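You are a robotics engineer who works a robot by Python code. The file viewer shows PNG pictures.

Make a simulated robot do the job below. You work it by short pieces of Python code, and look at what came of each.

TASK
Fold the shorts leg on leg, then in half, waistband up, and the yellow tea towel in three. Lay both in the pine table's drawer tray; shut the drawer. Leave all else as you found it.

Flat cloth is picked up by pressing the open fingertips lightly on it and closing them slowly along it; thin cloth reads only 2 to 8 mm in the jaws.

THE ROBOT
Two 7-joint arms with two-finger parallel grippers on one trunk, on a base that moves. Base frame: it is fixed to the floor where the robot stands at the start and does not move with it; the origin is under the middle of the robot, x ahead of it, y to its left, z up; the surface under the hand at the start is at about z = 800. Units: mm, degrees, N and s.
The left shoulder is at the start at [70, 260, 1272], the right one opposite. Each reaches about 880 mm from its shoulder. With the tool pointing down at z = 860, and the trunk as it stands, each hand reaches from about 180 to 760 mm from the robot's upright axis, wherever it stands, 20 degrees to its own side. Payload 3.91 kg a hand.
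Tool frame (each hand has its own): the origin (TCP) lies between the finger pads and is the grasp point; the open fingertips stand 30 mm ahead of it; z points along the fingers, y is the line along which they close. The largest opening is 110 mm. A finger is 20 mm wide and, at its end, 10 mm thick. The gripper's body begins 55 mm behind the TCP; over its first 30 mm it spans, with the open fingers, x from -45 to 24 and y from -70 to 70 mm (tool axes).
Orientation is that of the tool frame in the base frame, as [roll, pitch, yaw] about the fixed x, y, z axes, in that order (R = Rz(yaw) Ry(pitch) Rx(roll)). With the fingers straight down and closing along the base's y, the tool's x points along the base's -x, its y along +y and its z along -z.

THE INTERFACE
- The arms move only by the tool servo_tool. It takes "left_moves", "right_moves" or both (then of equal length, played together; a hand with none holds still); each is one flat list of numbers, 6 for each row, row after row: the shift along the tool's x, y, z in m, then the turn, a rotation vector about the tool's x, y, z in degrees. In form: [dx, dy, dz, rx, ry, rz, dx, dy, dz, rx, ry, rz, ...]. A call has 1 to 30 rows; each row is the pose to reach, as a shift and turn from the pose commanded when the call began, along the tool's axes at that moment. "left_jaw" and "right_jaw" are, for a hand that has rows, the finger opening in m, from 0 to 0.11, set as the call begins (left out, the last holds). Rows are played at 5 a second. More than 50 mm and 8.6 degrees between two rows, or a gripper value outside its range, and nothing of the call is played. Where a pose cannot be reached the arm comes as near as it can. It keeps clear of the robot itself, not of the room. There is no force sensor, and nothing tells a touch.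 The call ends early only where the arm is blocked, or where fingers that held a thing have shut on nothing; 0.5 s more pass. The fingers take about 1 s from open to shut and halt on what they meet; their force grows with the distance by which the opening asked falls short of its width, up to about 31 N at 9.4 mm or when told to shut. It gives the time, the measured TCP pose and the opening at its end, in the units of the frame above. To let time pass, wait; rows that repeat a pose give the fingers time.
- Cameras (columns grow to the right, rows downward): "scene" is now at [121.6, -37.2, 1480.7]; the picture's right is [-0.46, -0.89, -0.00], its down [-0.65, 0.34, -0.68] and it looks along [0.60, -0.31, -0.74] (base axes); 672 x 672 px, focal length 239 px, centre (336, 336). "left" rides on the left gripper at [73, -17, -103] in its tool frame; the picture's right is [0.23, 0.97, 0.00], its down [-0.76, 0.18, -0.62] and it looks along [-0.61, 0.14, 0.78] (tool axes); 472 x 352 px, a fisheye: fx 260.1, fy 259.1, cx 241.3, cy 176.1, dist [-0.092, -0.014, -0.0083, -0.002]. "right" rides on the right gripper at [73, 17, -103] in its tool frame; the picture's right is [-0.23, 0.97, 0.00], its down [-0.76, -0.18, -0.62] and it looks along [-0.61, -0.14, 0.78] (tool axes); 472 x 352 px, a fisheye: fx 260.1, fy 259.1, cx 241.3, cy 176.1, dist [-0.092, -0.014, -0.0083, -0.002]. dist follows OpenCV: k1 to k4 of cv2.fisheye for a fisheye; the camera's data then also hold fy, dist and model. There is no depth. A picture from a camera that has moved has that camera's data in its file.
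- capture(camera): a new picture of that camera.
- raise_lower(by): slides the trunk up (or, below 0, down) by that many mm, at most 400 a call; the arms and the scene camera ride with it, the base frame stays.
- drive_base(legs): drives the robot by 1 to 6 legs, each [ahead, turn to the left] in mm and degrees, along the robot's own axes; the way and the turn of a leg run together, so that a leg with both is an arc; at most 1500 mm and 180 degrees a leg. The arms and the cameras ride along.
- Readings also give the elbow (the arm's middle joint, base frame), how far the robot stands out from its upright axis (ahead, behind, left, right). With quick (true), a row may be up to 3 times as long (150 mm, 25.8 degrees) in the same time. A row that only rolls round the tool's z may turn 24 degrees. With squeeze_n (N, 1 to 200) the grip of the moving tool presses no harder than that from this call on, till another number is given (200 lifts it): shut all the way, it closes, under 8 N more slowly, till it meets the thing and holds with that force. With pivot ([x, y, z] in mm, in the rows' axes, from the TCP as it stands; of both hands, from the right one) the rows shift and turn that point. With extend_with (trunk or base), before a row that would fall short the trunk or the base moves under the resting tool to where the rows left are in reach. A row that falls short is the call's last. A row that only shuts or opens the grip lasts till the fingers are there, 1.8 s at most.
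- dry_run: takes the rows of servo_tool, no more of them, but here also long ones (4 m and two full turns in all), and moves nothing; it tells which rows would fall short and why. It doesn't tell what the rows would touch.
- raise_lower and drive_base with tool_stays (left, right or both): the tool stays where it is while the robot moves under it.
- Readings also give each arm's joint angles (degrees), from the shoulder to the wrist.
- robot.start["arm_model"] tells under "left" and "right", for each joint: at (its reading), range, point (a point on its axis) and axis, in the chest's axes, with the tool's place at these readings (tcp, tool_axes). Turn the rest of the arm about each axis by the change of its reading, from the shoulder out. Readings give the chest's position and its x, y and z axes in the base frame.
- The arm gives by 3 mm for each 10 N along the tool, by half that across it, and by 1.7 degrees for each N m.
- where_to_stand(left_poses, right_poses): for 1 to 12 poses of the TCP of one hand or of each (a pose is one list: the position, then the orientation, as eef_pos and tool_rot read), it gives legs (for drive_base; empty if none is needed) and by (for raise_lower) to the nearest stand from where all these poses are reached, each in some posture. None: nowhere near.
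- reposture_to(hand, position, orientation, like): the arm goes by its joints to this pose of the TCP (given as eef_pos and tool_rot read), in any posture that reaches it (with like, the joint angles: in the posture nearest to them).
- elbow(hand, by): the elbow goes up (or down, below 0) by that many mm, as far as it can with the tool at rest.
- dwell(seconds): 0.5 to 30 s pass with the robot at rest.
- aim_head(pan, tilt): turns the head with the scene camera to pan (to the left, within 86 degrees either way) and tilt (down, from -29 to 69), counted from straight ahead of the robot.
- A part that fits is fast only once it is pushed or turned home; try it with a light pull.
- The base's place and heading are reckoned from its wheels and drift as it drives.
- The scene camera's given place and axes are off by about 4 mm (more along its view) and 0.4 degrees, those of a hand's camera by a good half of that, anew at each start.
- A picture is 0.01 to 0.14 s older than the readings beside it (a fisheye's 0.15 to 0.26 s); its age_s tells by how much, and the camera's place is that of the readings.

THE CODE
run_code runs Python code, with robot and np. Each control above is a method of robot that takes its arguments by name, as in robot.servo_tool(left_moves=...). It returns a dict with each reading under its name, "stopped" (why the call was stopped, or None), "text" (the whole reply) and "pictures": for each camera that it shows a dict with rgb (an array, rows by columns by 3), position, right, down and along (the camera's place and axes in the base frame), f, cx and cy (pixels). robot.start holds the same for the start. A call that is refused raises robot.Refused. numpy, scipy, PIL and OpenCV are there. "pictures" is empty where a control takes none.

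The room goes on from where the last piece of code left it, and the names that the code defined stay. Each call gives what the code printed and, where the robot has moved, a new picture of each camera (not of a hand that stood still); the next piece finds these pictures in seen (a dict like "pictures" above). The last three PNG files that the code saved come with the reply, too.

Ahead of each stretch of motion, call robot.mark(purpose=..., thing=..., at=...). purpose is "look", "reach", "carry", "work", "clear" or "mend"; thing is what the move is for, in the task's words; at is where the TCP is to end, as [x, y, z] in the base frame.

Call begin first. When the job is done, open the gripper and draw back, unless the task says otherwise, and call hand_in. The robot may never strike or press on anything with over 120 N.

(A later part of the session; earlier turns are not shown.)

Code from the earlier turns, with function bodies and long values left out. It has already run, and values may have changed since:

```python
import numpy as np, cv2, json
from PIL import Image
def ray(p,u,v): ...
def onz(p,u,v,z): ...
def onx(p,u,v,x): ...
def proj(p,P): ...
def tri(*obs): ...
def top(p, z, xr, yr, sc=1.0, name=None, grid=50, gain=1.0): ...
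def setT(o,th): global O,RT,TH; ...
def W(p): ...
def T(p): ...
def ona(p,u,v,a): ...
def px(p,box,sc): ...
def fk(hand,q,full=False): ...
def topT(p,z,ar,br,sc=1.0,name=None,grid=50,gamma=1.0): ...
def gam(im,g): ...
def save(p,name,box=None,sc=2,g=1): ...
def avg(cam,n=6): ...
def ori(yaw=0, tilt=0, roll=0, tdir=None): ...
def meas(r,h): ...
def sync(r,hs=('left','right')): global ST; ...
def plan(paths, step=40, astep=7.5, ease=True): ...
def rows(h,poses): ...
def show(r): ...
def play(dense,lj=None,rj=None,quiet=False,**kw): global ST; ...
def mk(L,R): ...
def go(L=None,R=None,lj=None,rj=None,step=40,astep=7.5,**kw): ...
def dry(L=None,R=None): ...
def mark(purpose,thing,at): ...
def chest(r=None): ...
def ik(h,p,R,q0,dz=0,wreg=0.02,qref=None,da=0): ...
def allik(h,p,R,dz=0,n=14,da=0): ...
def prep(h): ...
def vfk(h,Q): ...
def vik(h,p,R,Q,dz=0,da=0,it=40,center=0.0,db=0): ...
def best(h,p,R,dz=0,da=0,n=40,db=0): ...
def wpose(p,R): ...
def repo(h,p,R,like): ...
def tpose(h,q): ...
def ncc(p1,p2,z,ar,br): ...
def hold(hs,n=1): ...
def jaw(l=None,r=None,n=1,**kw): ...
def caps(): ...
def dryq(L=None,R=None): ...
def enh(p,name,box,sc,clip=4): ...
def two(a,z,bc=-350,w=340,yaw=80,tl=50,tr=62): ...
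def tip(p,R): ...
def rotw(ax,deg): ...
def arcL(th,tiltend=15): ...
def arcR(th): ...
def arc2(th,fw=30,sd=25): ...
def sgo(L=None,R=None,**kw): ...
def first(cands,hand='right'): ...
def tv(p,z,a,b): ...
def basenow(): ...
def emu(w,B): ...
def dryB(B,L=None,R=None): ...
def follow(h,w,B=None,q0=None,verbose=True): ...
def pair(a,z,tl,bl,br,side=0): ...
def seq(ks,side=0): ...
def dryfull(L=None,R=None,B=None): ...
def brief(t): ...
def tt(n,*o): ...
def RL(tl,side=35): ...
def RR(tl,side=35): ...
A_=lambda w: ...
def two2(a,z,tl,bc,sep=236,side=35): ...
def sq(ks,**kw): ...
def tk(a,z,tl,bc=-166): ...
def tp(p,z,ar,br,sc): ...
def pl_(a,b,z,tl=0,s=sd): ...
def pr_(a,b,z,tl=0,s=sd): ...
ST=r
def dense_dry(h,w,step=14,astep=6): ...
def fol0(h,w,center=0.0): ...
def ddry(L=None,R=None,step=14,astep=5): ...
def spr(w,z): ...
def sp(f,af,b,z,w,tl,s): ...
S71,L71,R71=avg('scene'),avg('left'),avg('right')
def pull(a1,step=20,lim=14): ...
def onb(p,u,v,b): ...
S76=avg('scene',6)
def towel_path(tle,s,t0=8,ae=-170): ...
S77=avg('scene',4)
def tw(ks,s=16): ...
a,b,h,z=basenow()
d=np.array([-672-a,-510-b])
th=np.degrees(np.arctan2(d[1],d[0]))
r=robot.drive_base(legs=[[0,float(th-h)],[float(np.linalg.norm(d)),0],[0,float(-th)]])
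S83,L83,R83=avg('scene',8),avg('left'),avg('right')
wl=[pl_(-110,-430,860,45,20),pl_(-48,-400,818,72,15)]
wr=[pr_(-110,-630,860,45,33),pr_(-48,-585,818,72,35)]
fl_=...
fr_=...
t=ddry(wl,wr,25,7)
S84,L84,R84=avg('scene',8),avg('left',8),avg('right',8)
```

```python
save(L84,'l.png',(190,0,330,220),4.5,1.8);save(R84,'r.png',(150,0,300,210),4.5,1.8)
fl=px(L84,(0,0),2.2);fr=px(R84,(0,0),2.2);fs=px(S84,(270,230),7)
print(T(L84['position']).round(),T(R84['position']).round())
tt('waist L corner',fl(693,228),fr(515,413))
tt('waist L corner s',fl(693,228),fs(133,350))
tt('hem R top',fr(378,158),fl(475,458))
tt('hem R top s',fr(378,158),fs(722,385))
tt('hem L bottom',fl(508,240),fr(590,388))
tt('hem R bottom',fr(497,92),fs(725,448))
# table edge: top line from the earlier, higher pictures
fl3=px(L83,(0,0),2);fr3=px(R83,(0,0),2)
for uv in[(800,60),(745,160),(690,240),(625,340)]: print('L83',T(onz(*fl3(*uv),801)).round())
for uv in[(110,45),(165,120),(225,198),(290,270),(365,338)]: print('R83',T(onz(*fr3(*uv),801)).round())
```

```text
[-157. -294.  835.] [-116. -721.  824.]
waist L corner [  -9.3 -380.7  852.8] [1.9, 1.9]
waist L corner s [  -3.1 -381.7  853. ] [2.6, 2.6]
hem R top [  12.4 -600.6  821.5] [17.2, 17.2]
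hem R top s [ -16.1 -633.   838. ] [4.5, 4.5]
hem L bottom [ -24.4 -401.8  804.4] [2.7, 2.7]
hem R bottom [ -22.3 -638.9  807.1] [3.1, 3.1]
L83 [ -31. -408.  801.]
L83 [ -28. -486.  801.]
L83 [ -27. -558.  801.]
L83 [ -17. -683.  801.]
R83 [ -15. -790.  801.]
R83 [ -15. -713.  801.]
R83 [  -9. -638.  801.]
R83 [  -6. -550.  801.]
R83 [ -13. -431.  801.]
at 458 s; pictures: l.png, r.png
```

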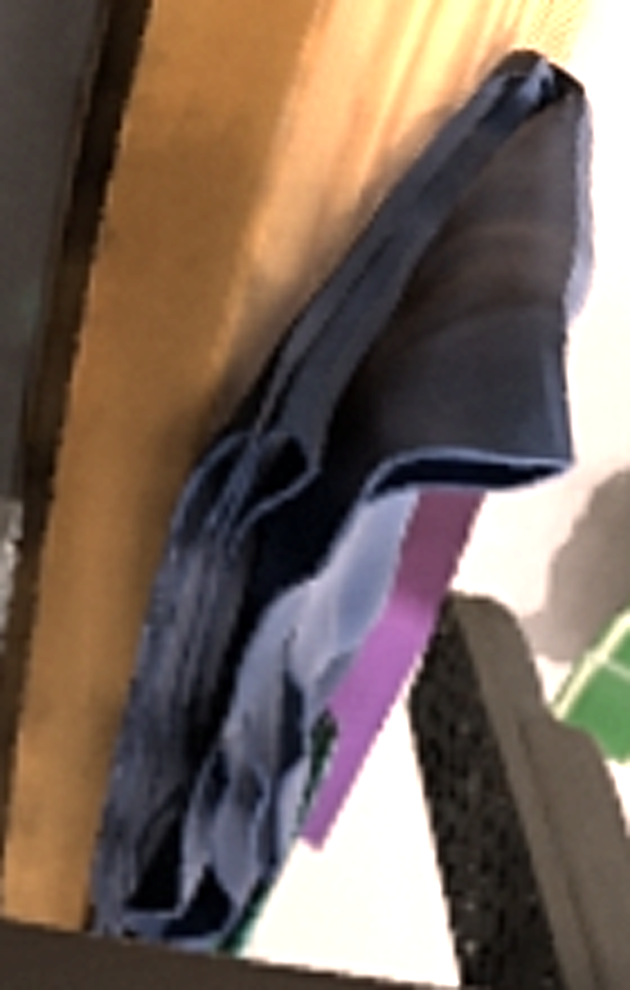

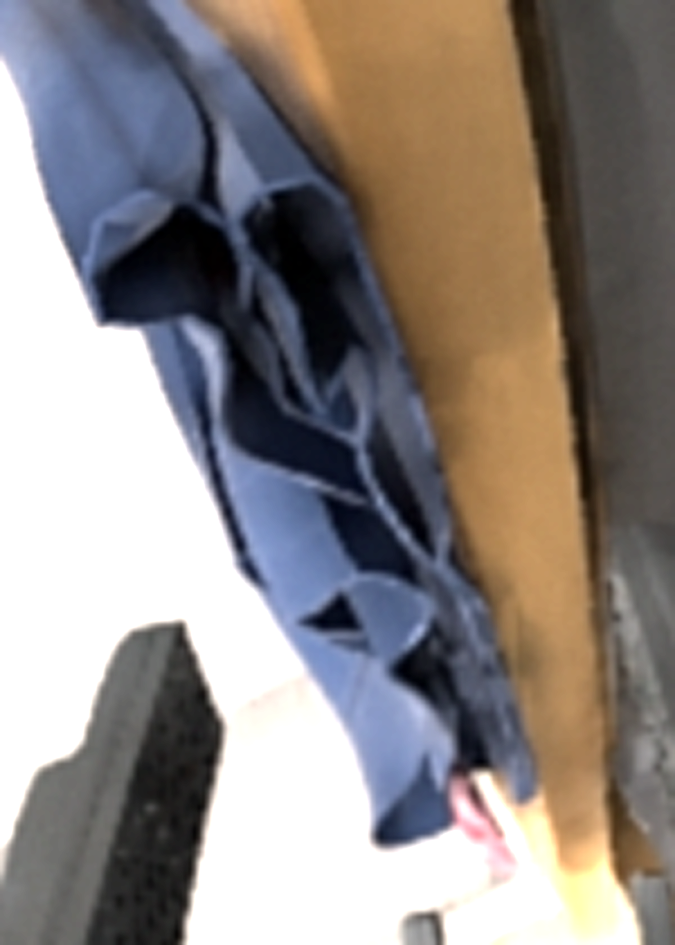

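```python
def front(p,a,br,zr,sc,g=1.6):
    bs=br[1]-np.arange(int((br[1]-br[0])*sc))/sc;zs=zr[1]-np.arange(int((zr[1]-zr[0])*sc))/sc
    Bm,Z=np.meshgrid(bs,zs);uv=proj(p,W(np.stack([np.full_like(Z,a),Bm,Z],-1))).astype(np.float32)
    im=gam(cv2.remap(p['rgb'],uv[...,0],uv[...,1],cv2.INTER_CUBIC),g)
    for z in range(int(np.ceil(zr[0]/20)*20),int(zr[1]),20):
        r=int((zr[1]-z)*sc);cv2.putText(im,str(z),(2,r+4),0,0.4,(255,255,0),1)
        for b in range(int(np.ceil(br[0]/50)*50),int(br[1]),50):
            cv2.drawMarker(im,(int((br[1]-b)*sc),r),(255,0,0),cv2.MARKER_CROSS,5,1)
    for b in range(int(np.ceil(br[0]/50)*50),int(br[1]),50): cv2.putText(im,str(b),(int((br[1]-b)*sc)-16,12),0,0.38,(255,255,0),1)
    return im
Image.fromarray(np.vstack([front(p,-18,(-700,-340),(760,865),2.6) for p in(L84,R84,L83,R83)])).save('f.png')
Image.fromarray(np.vstack([topT(p,801,(-60,50),(-700,-340),2.6,None,50,1.6) for p in(L83,R83,S84)])).save('t.png')
```

```text
at 458 s; pictures: f.png, t.png
```

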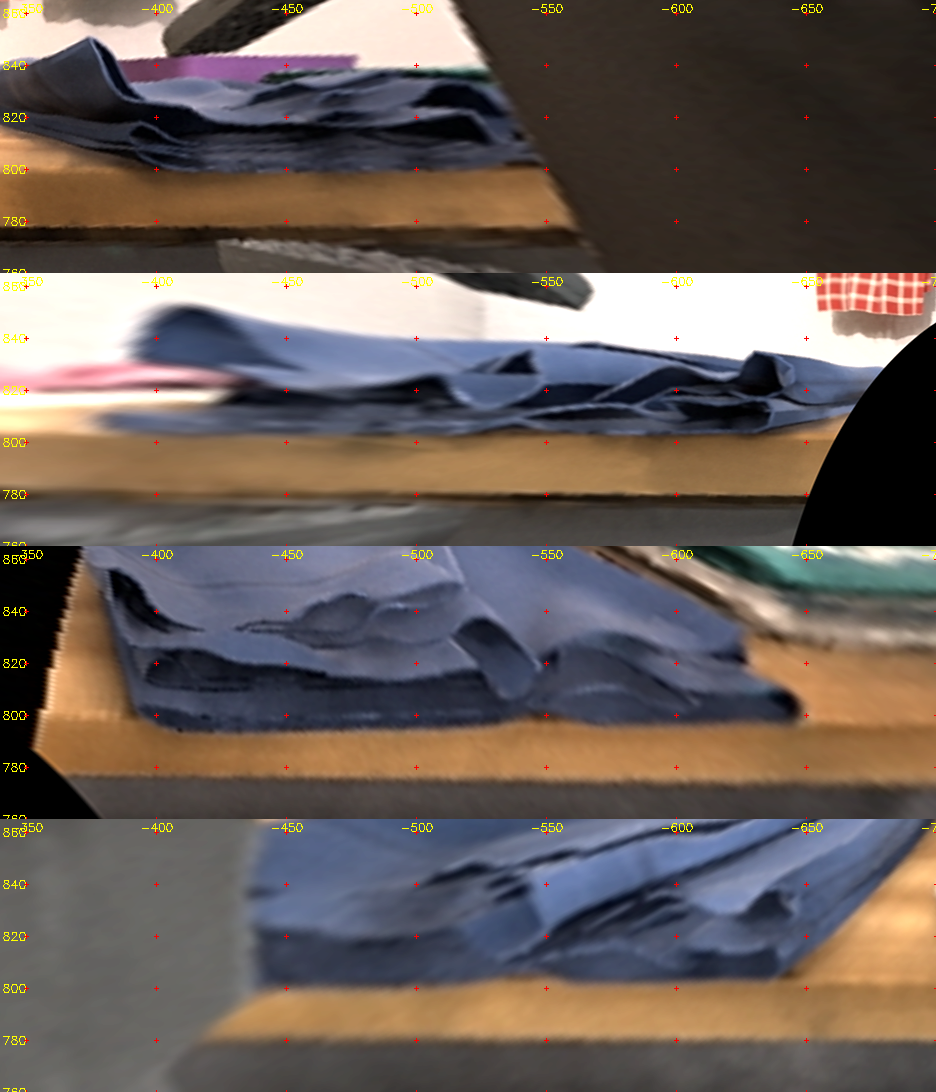

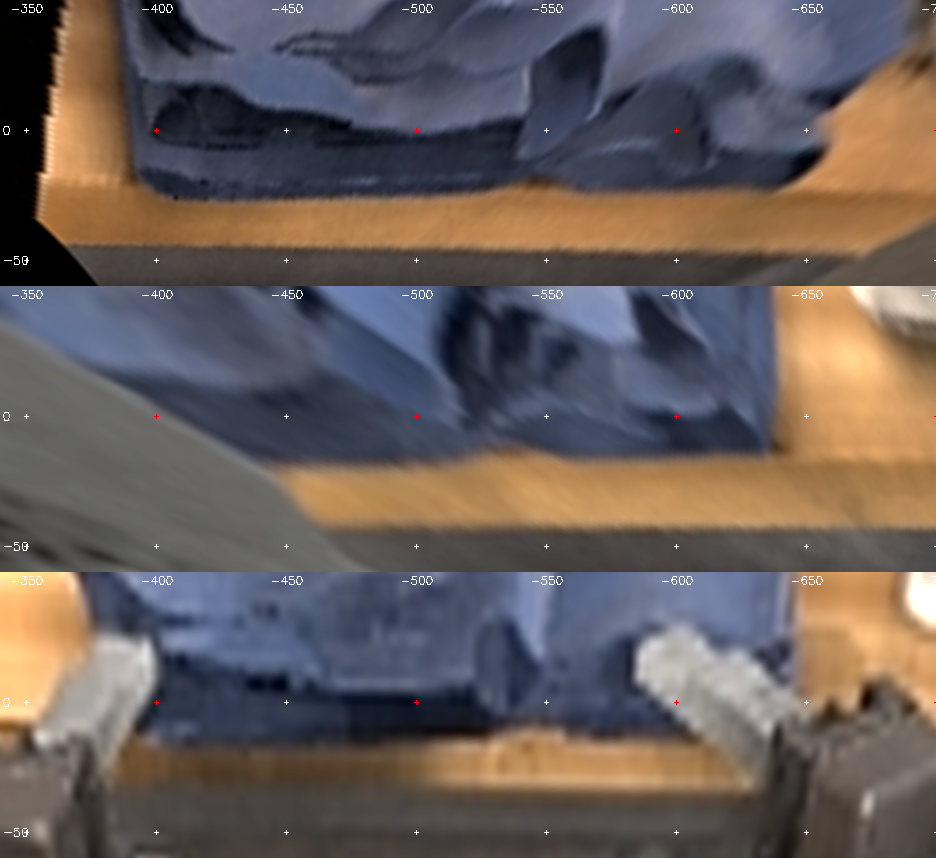

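```python
TL=80
wl=[pl_(-40,-406,807,TL,15),pl_(18,-422,806.5,TL,15)];wr=[pr_(-42,-574,807,TL,35),pr_(18,-532,806.5,TL,35)]
for f,w in((pl_,wl),(pr_,wr)):
    p,Rm=w[-1];print([(p+Rm@np.array([x,y,-55])).round() for x in(24,-45) for y in(70,-70)],(p+Rm@np.array([73,0,-103])).round())
t=ddry(wl,wr,15,4);print(t,fol0('left',wl,0.1),fol0('right',wr,0.1));assert t[0].startswith('every')
go(L=wl[:1],R=wr[:1],lj=85,rj=85,step=8,astep=3)
L85,R85=avg('left',4),avg('right',4)
go(L=wl[1:],R=wr[1:],step=12)
S86,L86,R86=avg('scene',4),avg('left',4),avg('right',4)
save(L86,'l.png',None,2.2,1.6);save(R86,'r.png',None,2.2,1.6);save(S86,'a.png',(270,230,400,330),7,1.5)
```

```text
[array([ -45., -377.,  889.]), array([ -69., -377.,  751.]), array([ -62., -443.,  892.]), array([ -86., -443.,  754.])] [ -90. -317.  826.]
[array([ -49., -600.,  747.]), array([ -25., -600.,  885.]), array([ -88., -544.,  754.]), array([ -64., -544.,  892.])] [ -48. -668.  818.]
('every row is in reach', 7) ('min elbow z 920 margin 27 err 0', [49, 26, -92, 88, 41, -39, -35]) ('min elbow z 922 margin 45 err 0', [50, 22, -86, 80, 21, -16, -26])
  left [ -68.6 -398.7  812.3] err [-0.1 -0.5  0.3] 0.1 w 84.7 q [53, 30, -107, 99, 59, -44, -40] elb [-337.  -97.  936.]
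  right [ -67.1 -591.7  810.9] err [-0.9 -0.5 -0.4] 0.1 w 84.7 q [50, 32, -93, 94, 29, -20, -29] elb [-366. -952.  930.]
  t 458.9 chest z 1150.5 stopped None
  left [ -10.5 -414.3  811.4] err [ 0.  -0.1 -0.1] 0.1 w 84.7 q [56, 26, -104, 88, 45, -42, -28] elb [-316. -120.  947.]
  right [  -6.6 -549.2  810.6] err [-0.4 -0.  -0.2] 0.1 w 84.7 q [52, 22, -90, 80, 23, -16, -24] elb [-333. -894.  931.]
  t 460.8 chest z 1150.7 stopped None
at 461 s; pictures: scene, right, left, l.png, r.png, a.png
```

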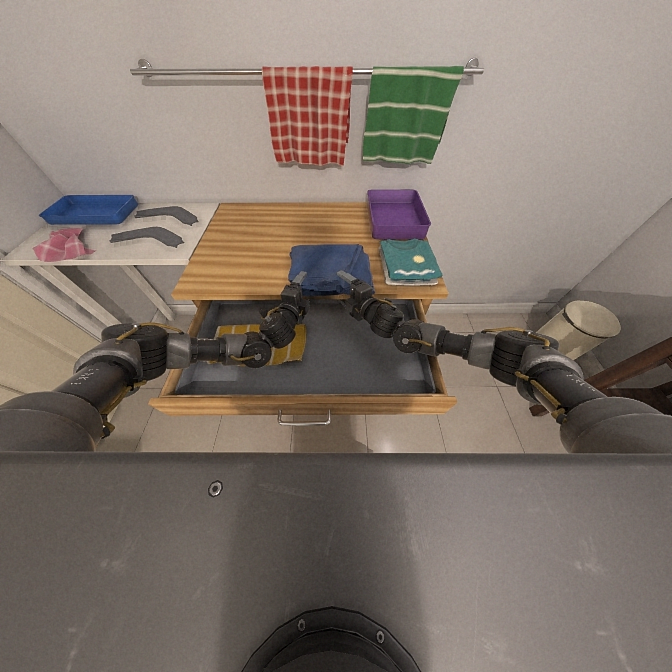

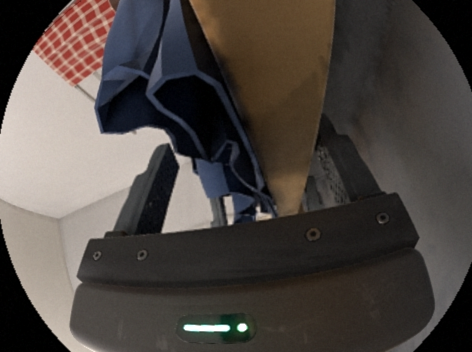

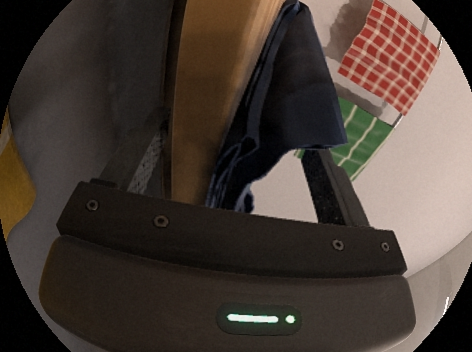

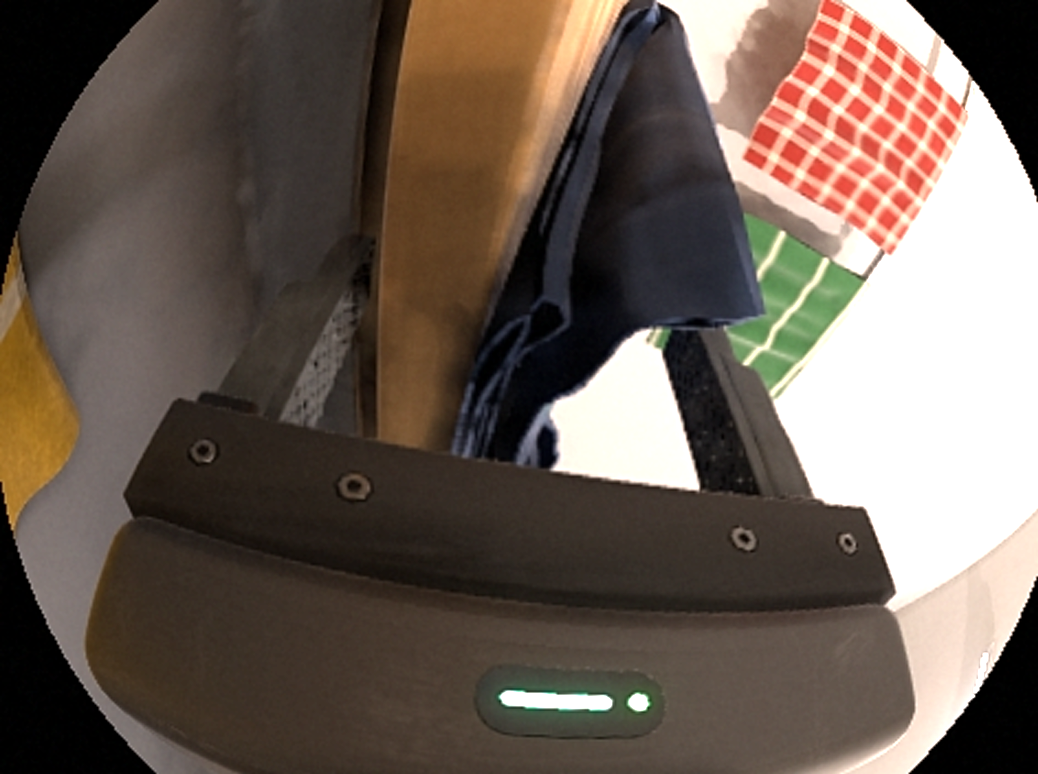

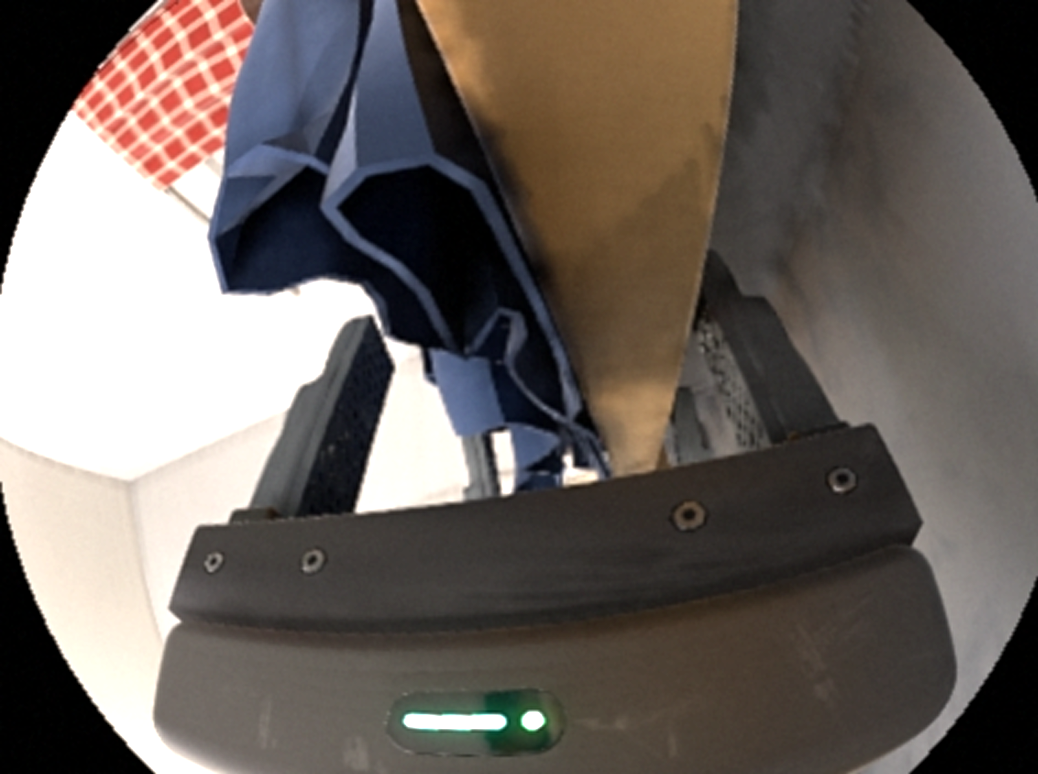

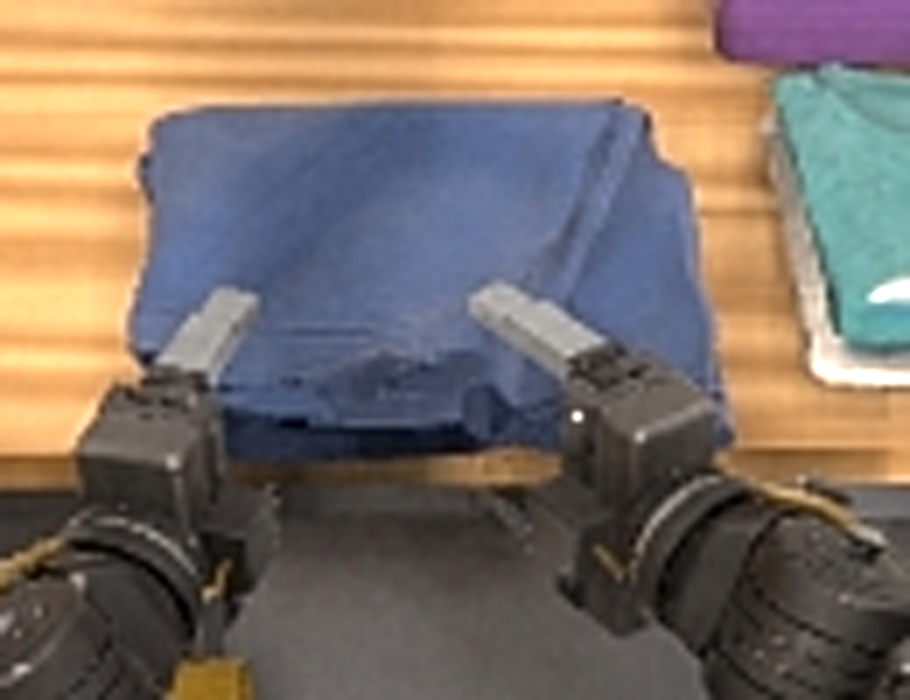

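```python
go(L=[pl_(21,-422,788.5,TL,15)],R=[pr_(21,-532,788.5,TL,35)],step=10,quiet=True)
jaw(l=48,r=48)
for h in('left','right'):
    p,Rm=meas(ST,h);w=ST[h+'_gripper_width'];sg=np.sign(Rm[2,1]);print(h,'upper tip',(p+Rm@np.array([0,sg*w/2,30])).round(1),'lower',(p+Rm@np.array([0,-sg*w/2,30])).round(1))
S87,L87,R87=avg('scene',4),avg('left',4),avg('right',4)
save(L87,'l.png',None,2.2,1.8);save(R87,'r.png',None,2.2,1.8);save(S87,'a.png',(270,230,400,330),7,1.5)
```

```text
left [  -7.5 -414.6  794. ] err [ 0.1 -0.4  0.5] 0.2 w 47.9 q [55, 24, -104, 84, 45, -40, -26] elb [-319. -129.  938.]
  right [  -3.6 -549.3  792.9] err [-0.4 -0.1  0.1] 0.1 w 47.9 q [52, 21, -92, 75, 25, -14, -23] elb [-333. -884.  926.]
  t 462.5 chest z 1151.1 stopped None
left upper tip [  25.2 -422.3  812.6] lower [  16.9 -422.5  765.4]
right upper tip [  24.7 -532.   812.3] lower [  16.5 -532.   765.1]
at 463 s; pictures: scene, right, left, l.png, r.png, a.png
```

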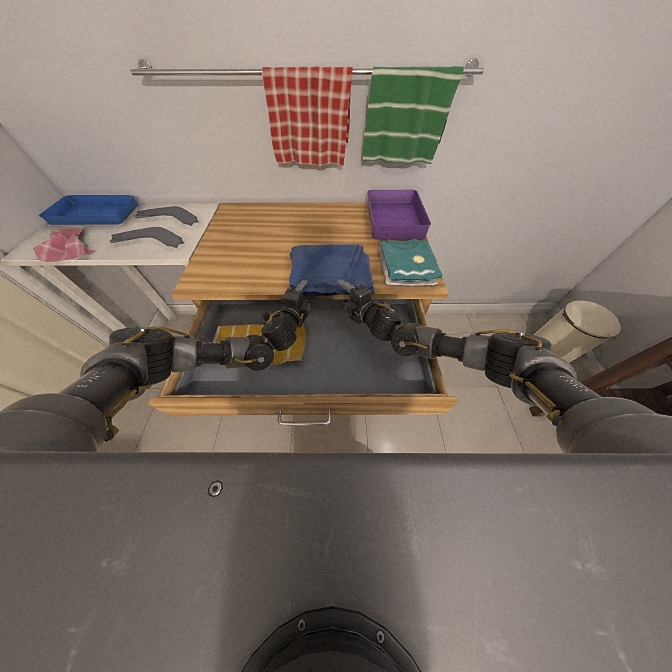

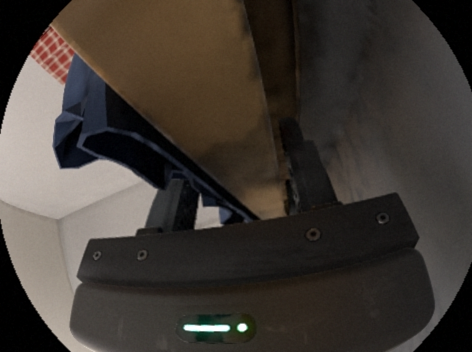

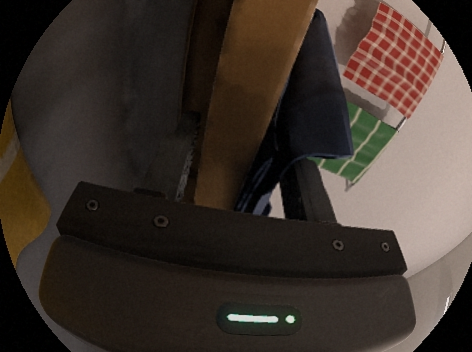

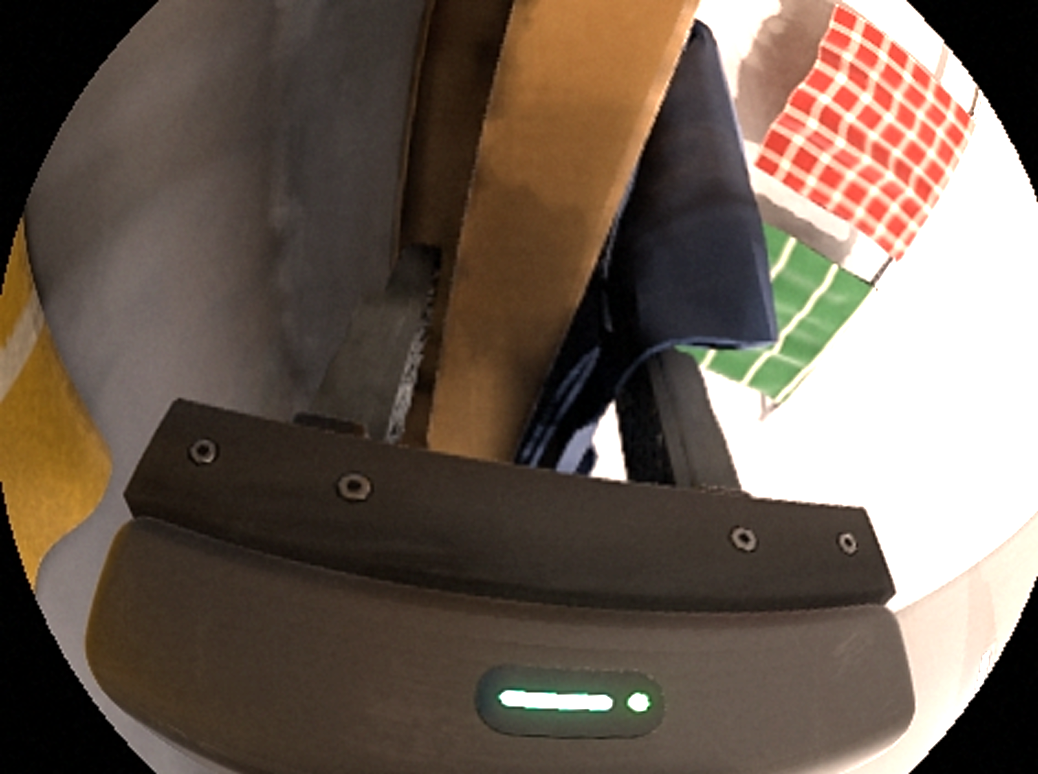

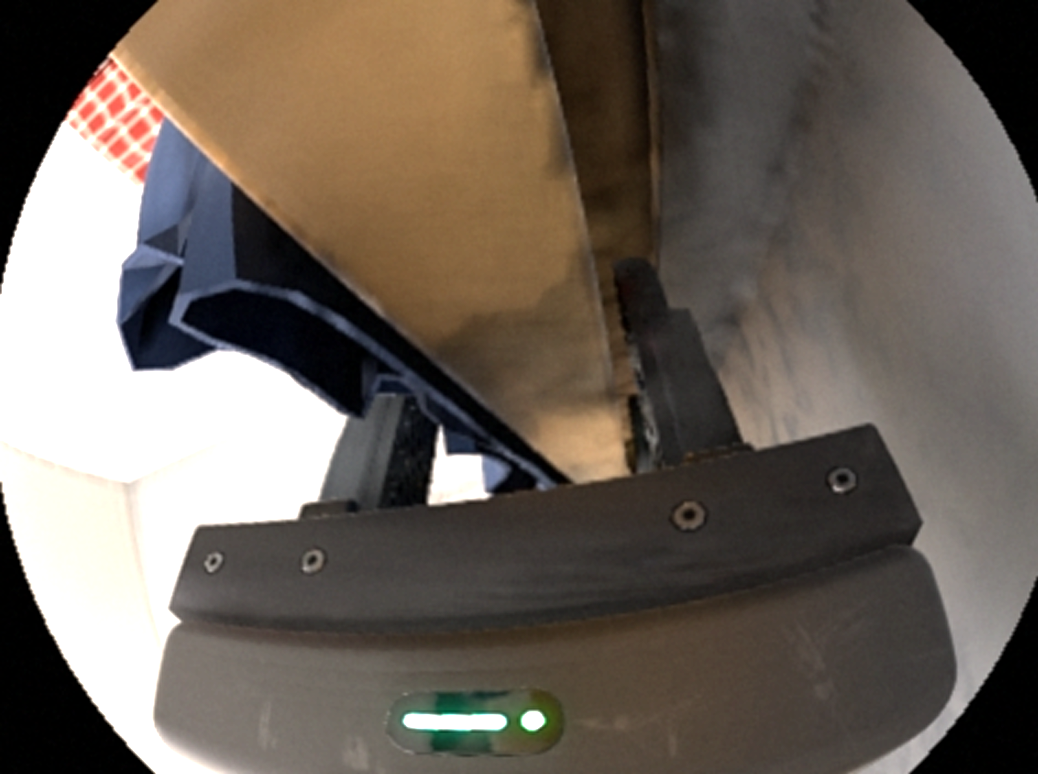

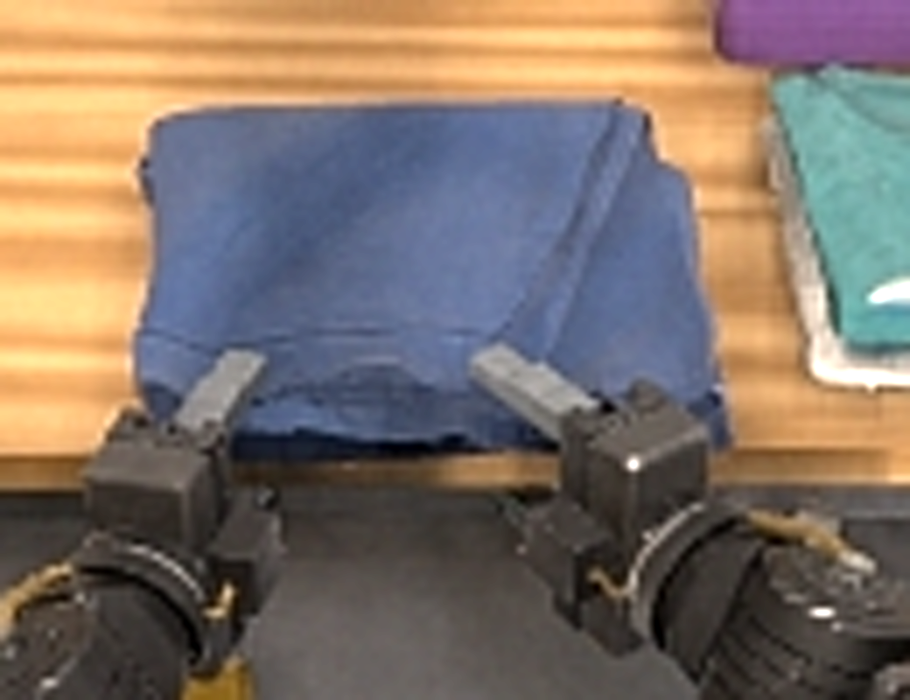

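```python
mark('carry','shorts',[-230,-555,748])
go(L=[pl_(21,-422,784.5,TL,15)],R=[pr_(21,-532,784.5,TL,35)])
go(L=[pl_(0,-422,784.5,TL,15)],R=[pr_(0,-532,784.5,TL,35)],step=7)
S88,L88,R88=avg('scene',4),avg('left',4),avg('right',4)
save(L88,'l.png',None,2.2,1.8);save(R88,'r.png',None,2.2,1.8);save(S88,'a.png',(270,230,400,330),7,1.5)
```

```text
left [  -7.5 -414.6  791.7] err [ 0.1 -0.4  2.2] 0.3 w 48.3 q [54, 24, -104, 83, 45, -39, -26] elb [-321. -129.  937.]
  right [  -3.7 -549.   790.5] err [-0.5  0.2  1.7] 0.2 w 48.3 q [52, 21, -92, 75, 25, -13, -23] elb [-334. -882.  924.]
  t 463.2 chest z 1151.2 stopped None
  left [ -27.5 -414.7  791.3] err [ 1.1 -0.4  1.8] 0.4 w 48.6 q [54, 25, -106, 87, 50, -41, -30] elb [-324. -125.  935.]
  right [ -23.8 -549.2  790.4] err [0.4 0.  1.6] 0.2 w 48.3 q [50, 22, -92, 80, 27, -16, -25] elb [-342. -892.  920.]
  t 464.2 chest z 1151.1 stopped None
at 464 s; pictures: scene, right, left, l.png, r.png, a.png
```

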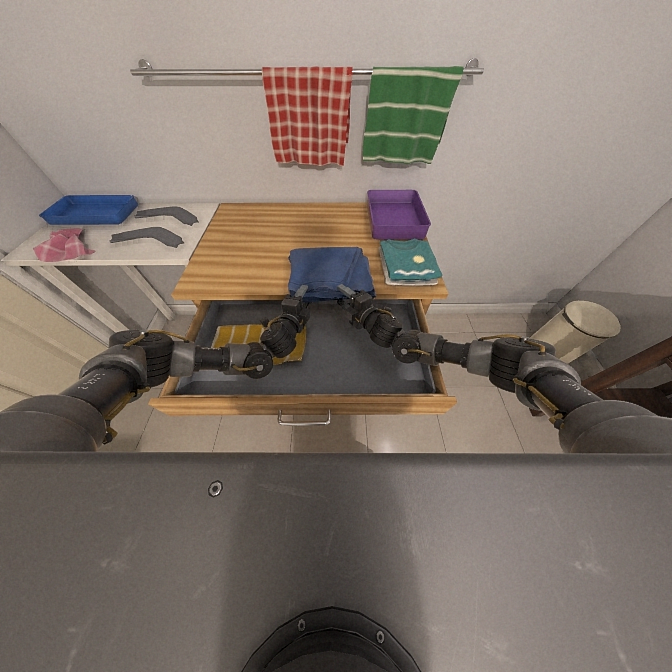

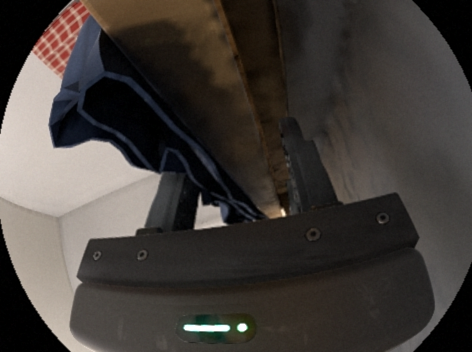

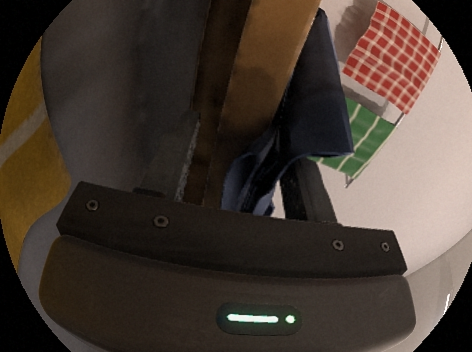

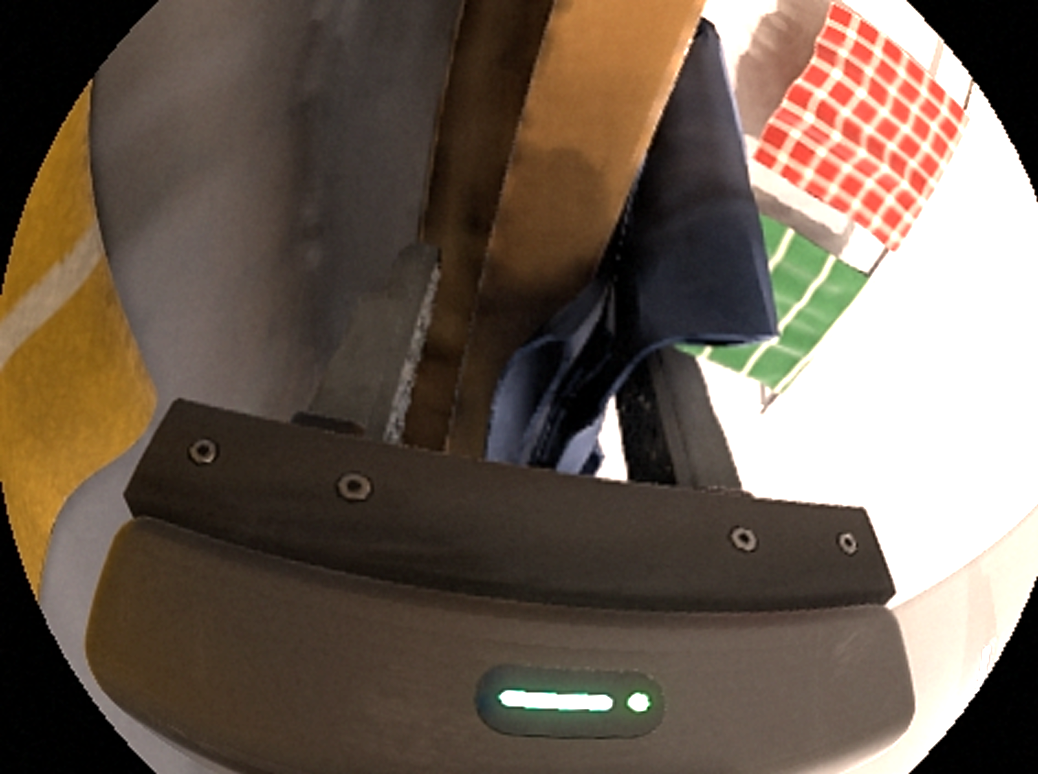

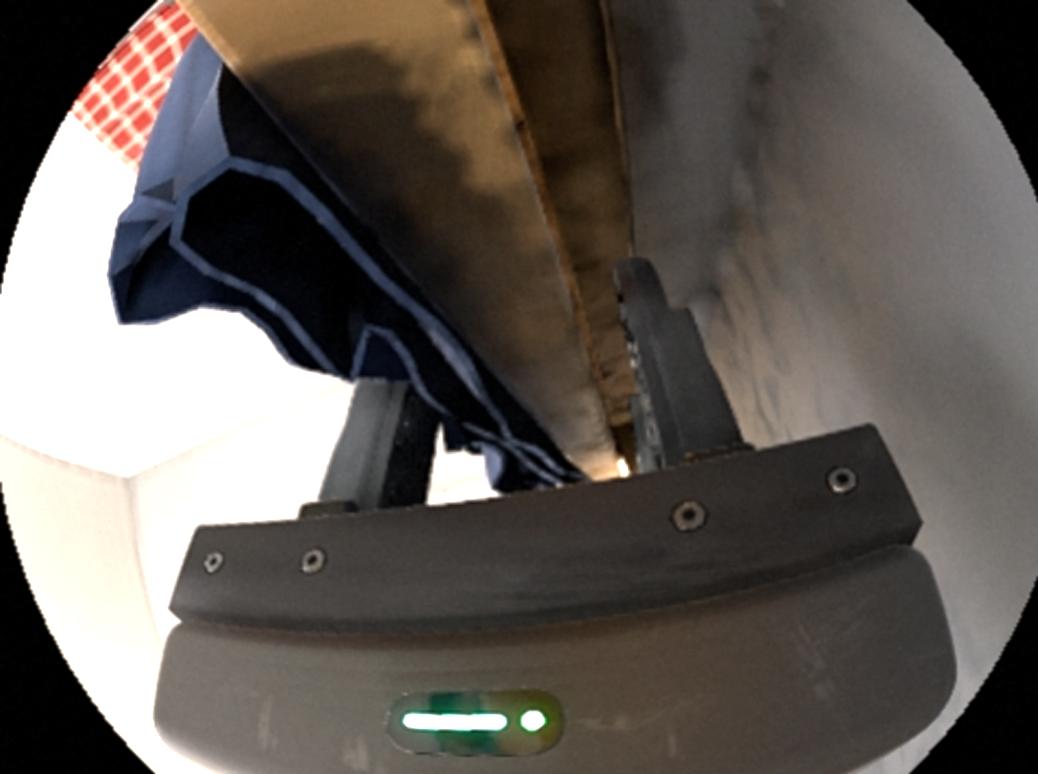

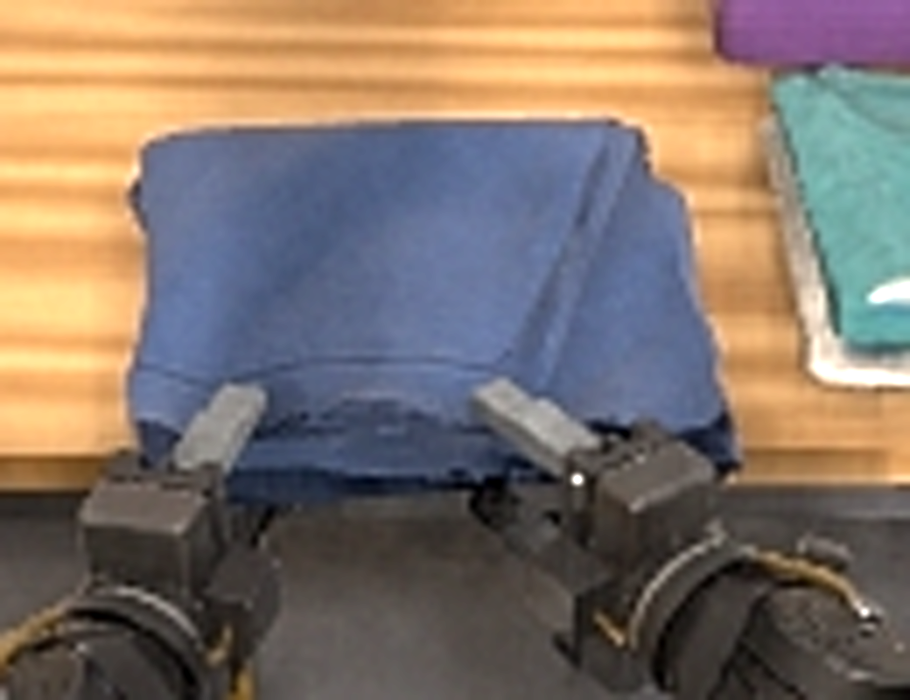

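```python
go(L=[pl_(-22,-422,784.5,TL,15),pl_(-30,-422,786,TL,15),pl_(-31,-422,807,TL,15)],R=[pr_(-22,-532,784.5,TL,35),pr_(-32,-532,786,TL,35),pr_(-33,-532,807,TL,35)],step=[8,5,8])
S89,L89,R89=avg('scene',4),avg('left',4),avg('right',4)
save(L89,'l.png',None,2.2,1.8);save(R89,'r.png',None,2.2,1.8);save(S89,'a.png',(270,230,400,330),7,1.5)
```

```text
left [ -59.8 -414.2  811.8] err [-0.2  0.1 -0.2] 0.1 w 47.9 q [54, 27, -108, 96, 57, -45, -38] elb [-328. -112.  937.]
  right [ -57.9 -549.5  811.1] err [-0.7 -0.2 -0.2] 0.1 w 47.9 q [50, 26, -92, 91, 28, -22, -30] elb [-352. -915.  922.]
  t 466.5 chest z 1151.3 stopped None
at 467 s; pictures: scene, right, left, l.png, r.png, a.png
```

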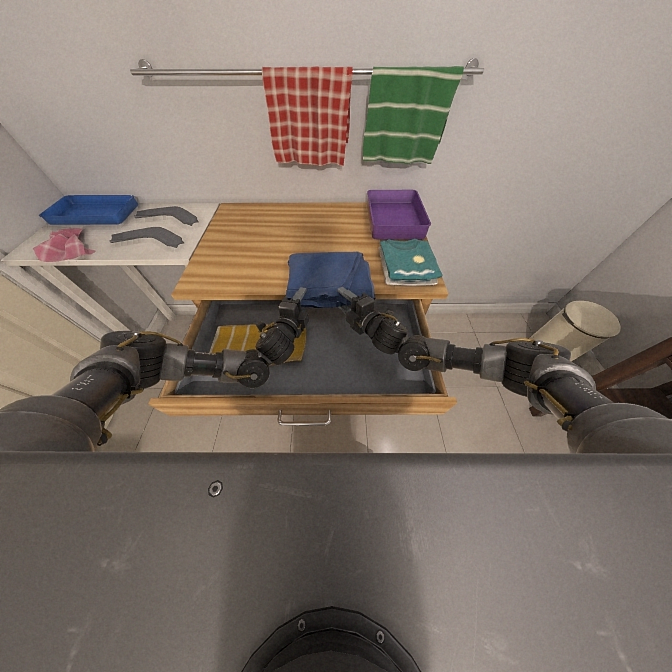

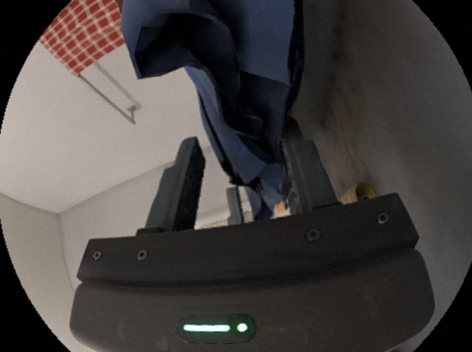

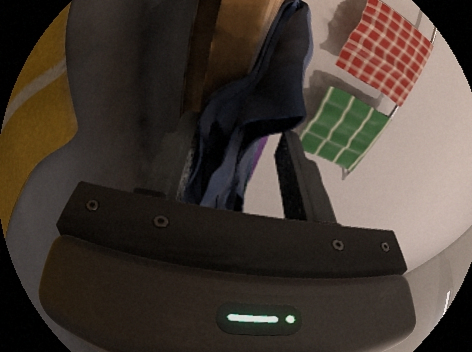

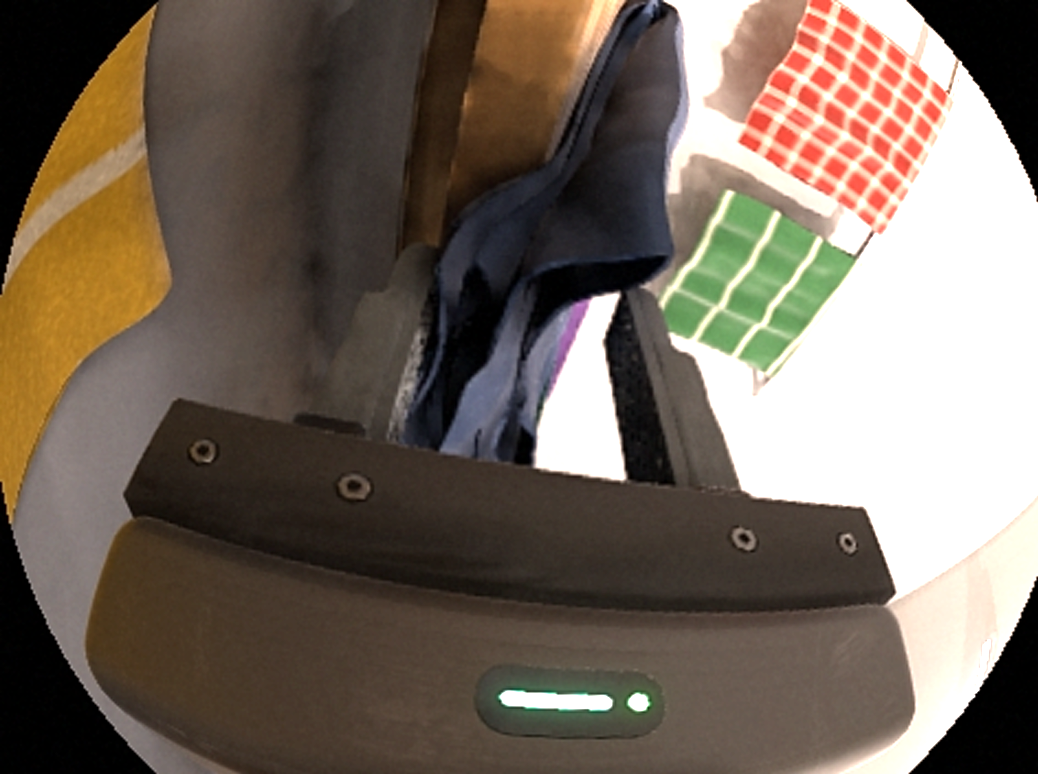

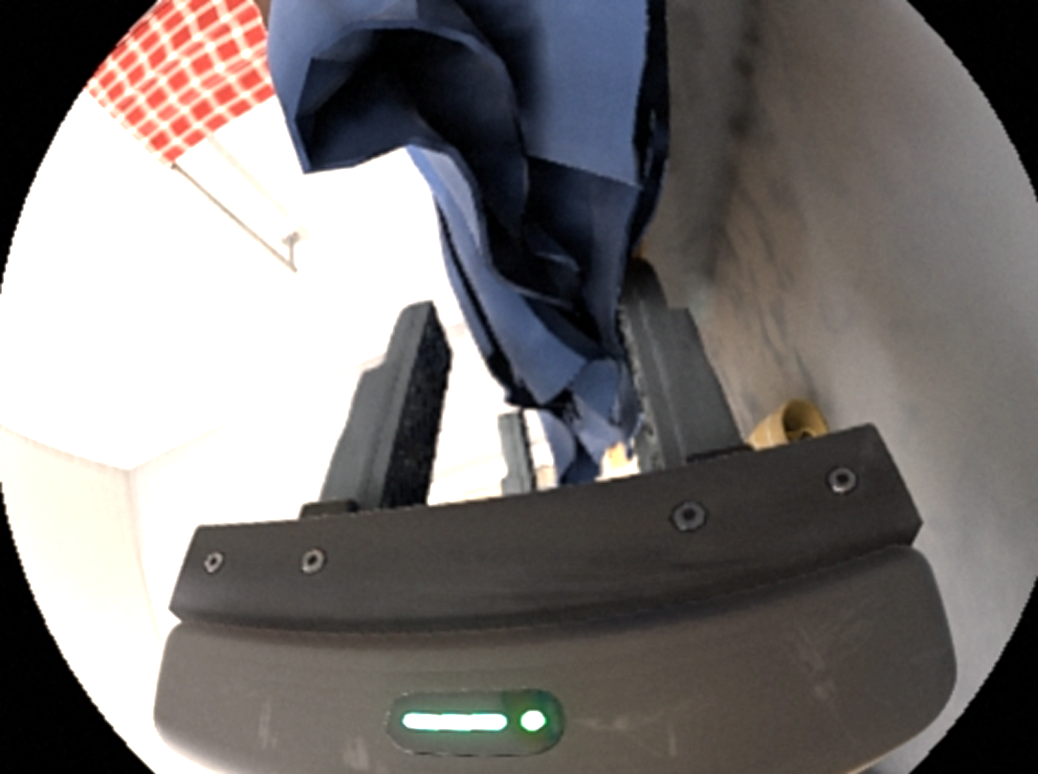

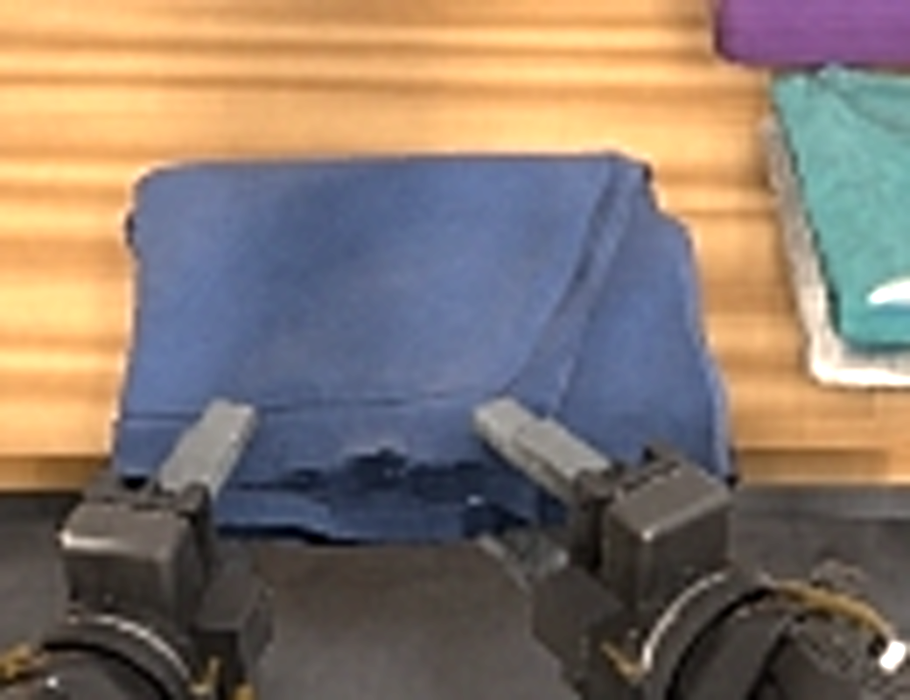

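```python
jaw(l=0,r=0,n=2)
S90,L90,R90=avg('scene',4),avg('left',4),avg('right',4)
save(L90,'l.png',None,2.2,1.8);save(R90,'r.png',None,2.2,1.8);save(S90,'a.png',(270,230,400,330),7,1.5)
```

```text
left [ -59.6 -414.5  812.7] err [-0.  -0.2  0.7] 0.2 w 8.4 q [54, 27, -108, 96, 57, -45, -38] elb [-328. -112.  938.]
  right [ -56.9 -549.4  811.7] err [ 0.3 -0.2  0.4] 0.1 w 8.4 q [50, 26, -92, 90, 28, -22, -29] elb [-351. -915.  922.]
  t 468.5 chest z 1151.4 stopped None
at 469 s; pictures: scene, right, left, l.png, r.png, a.png
```

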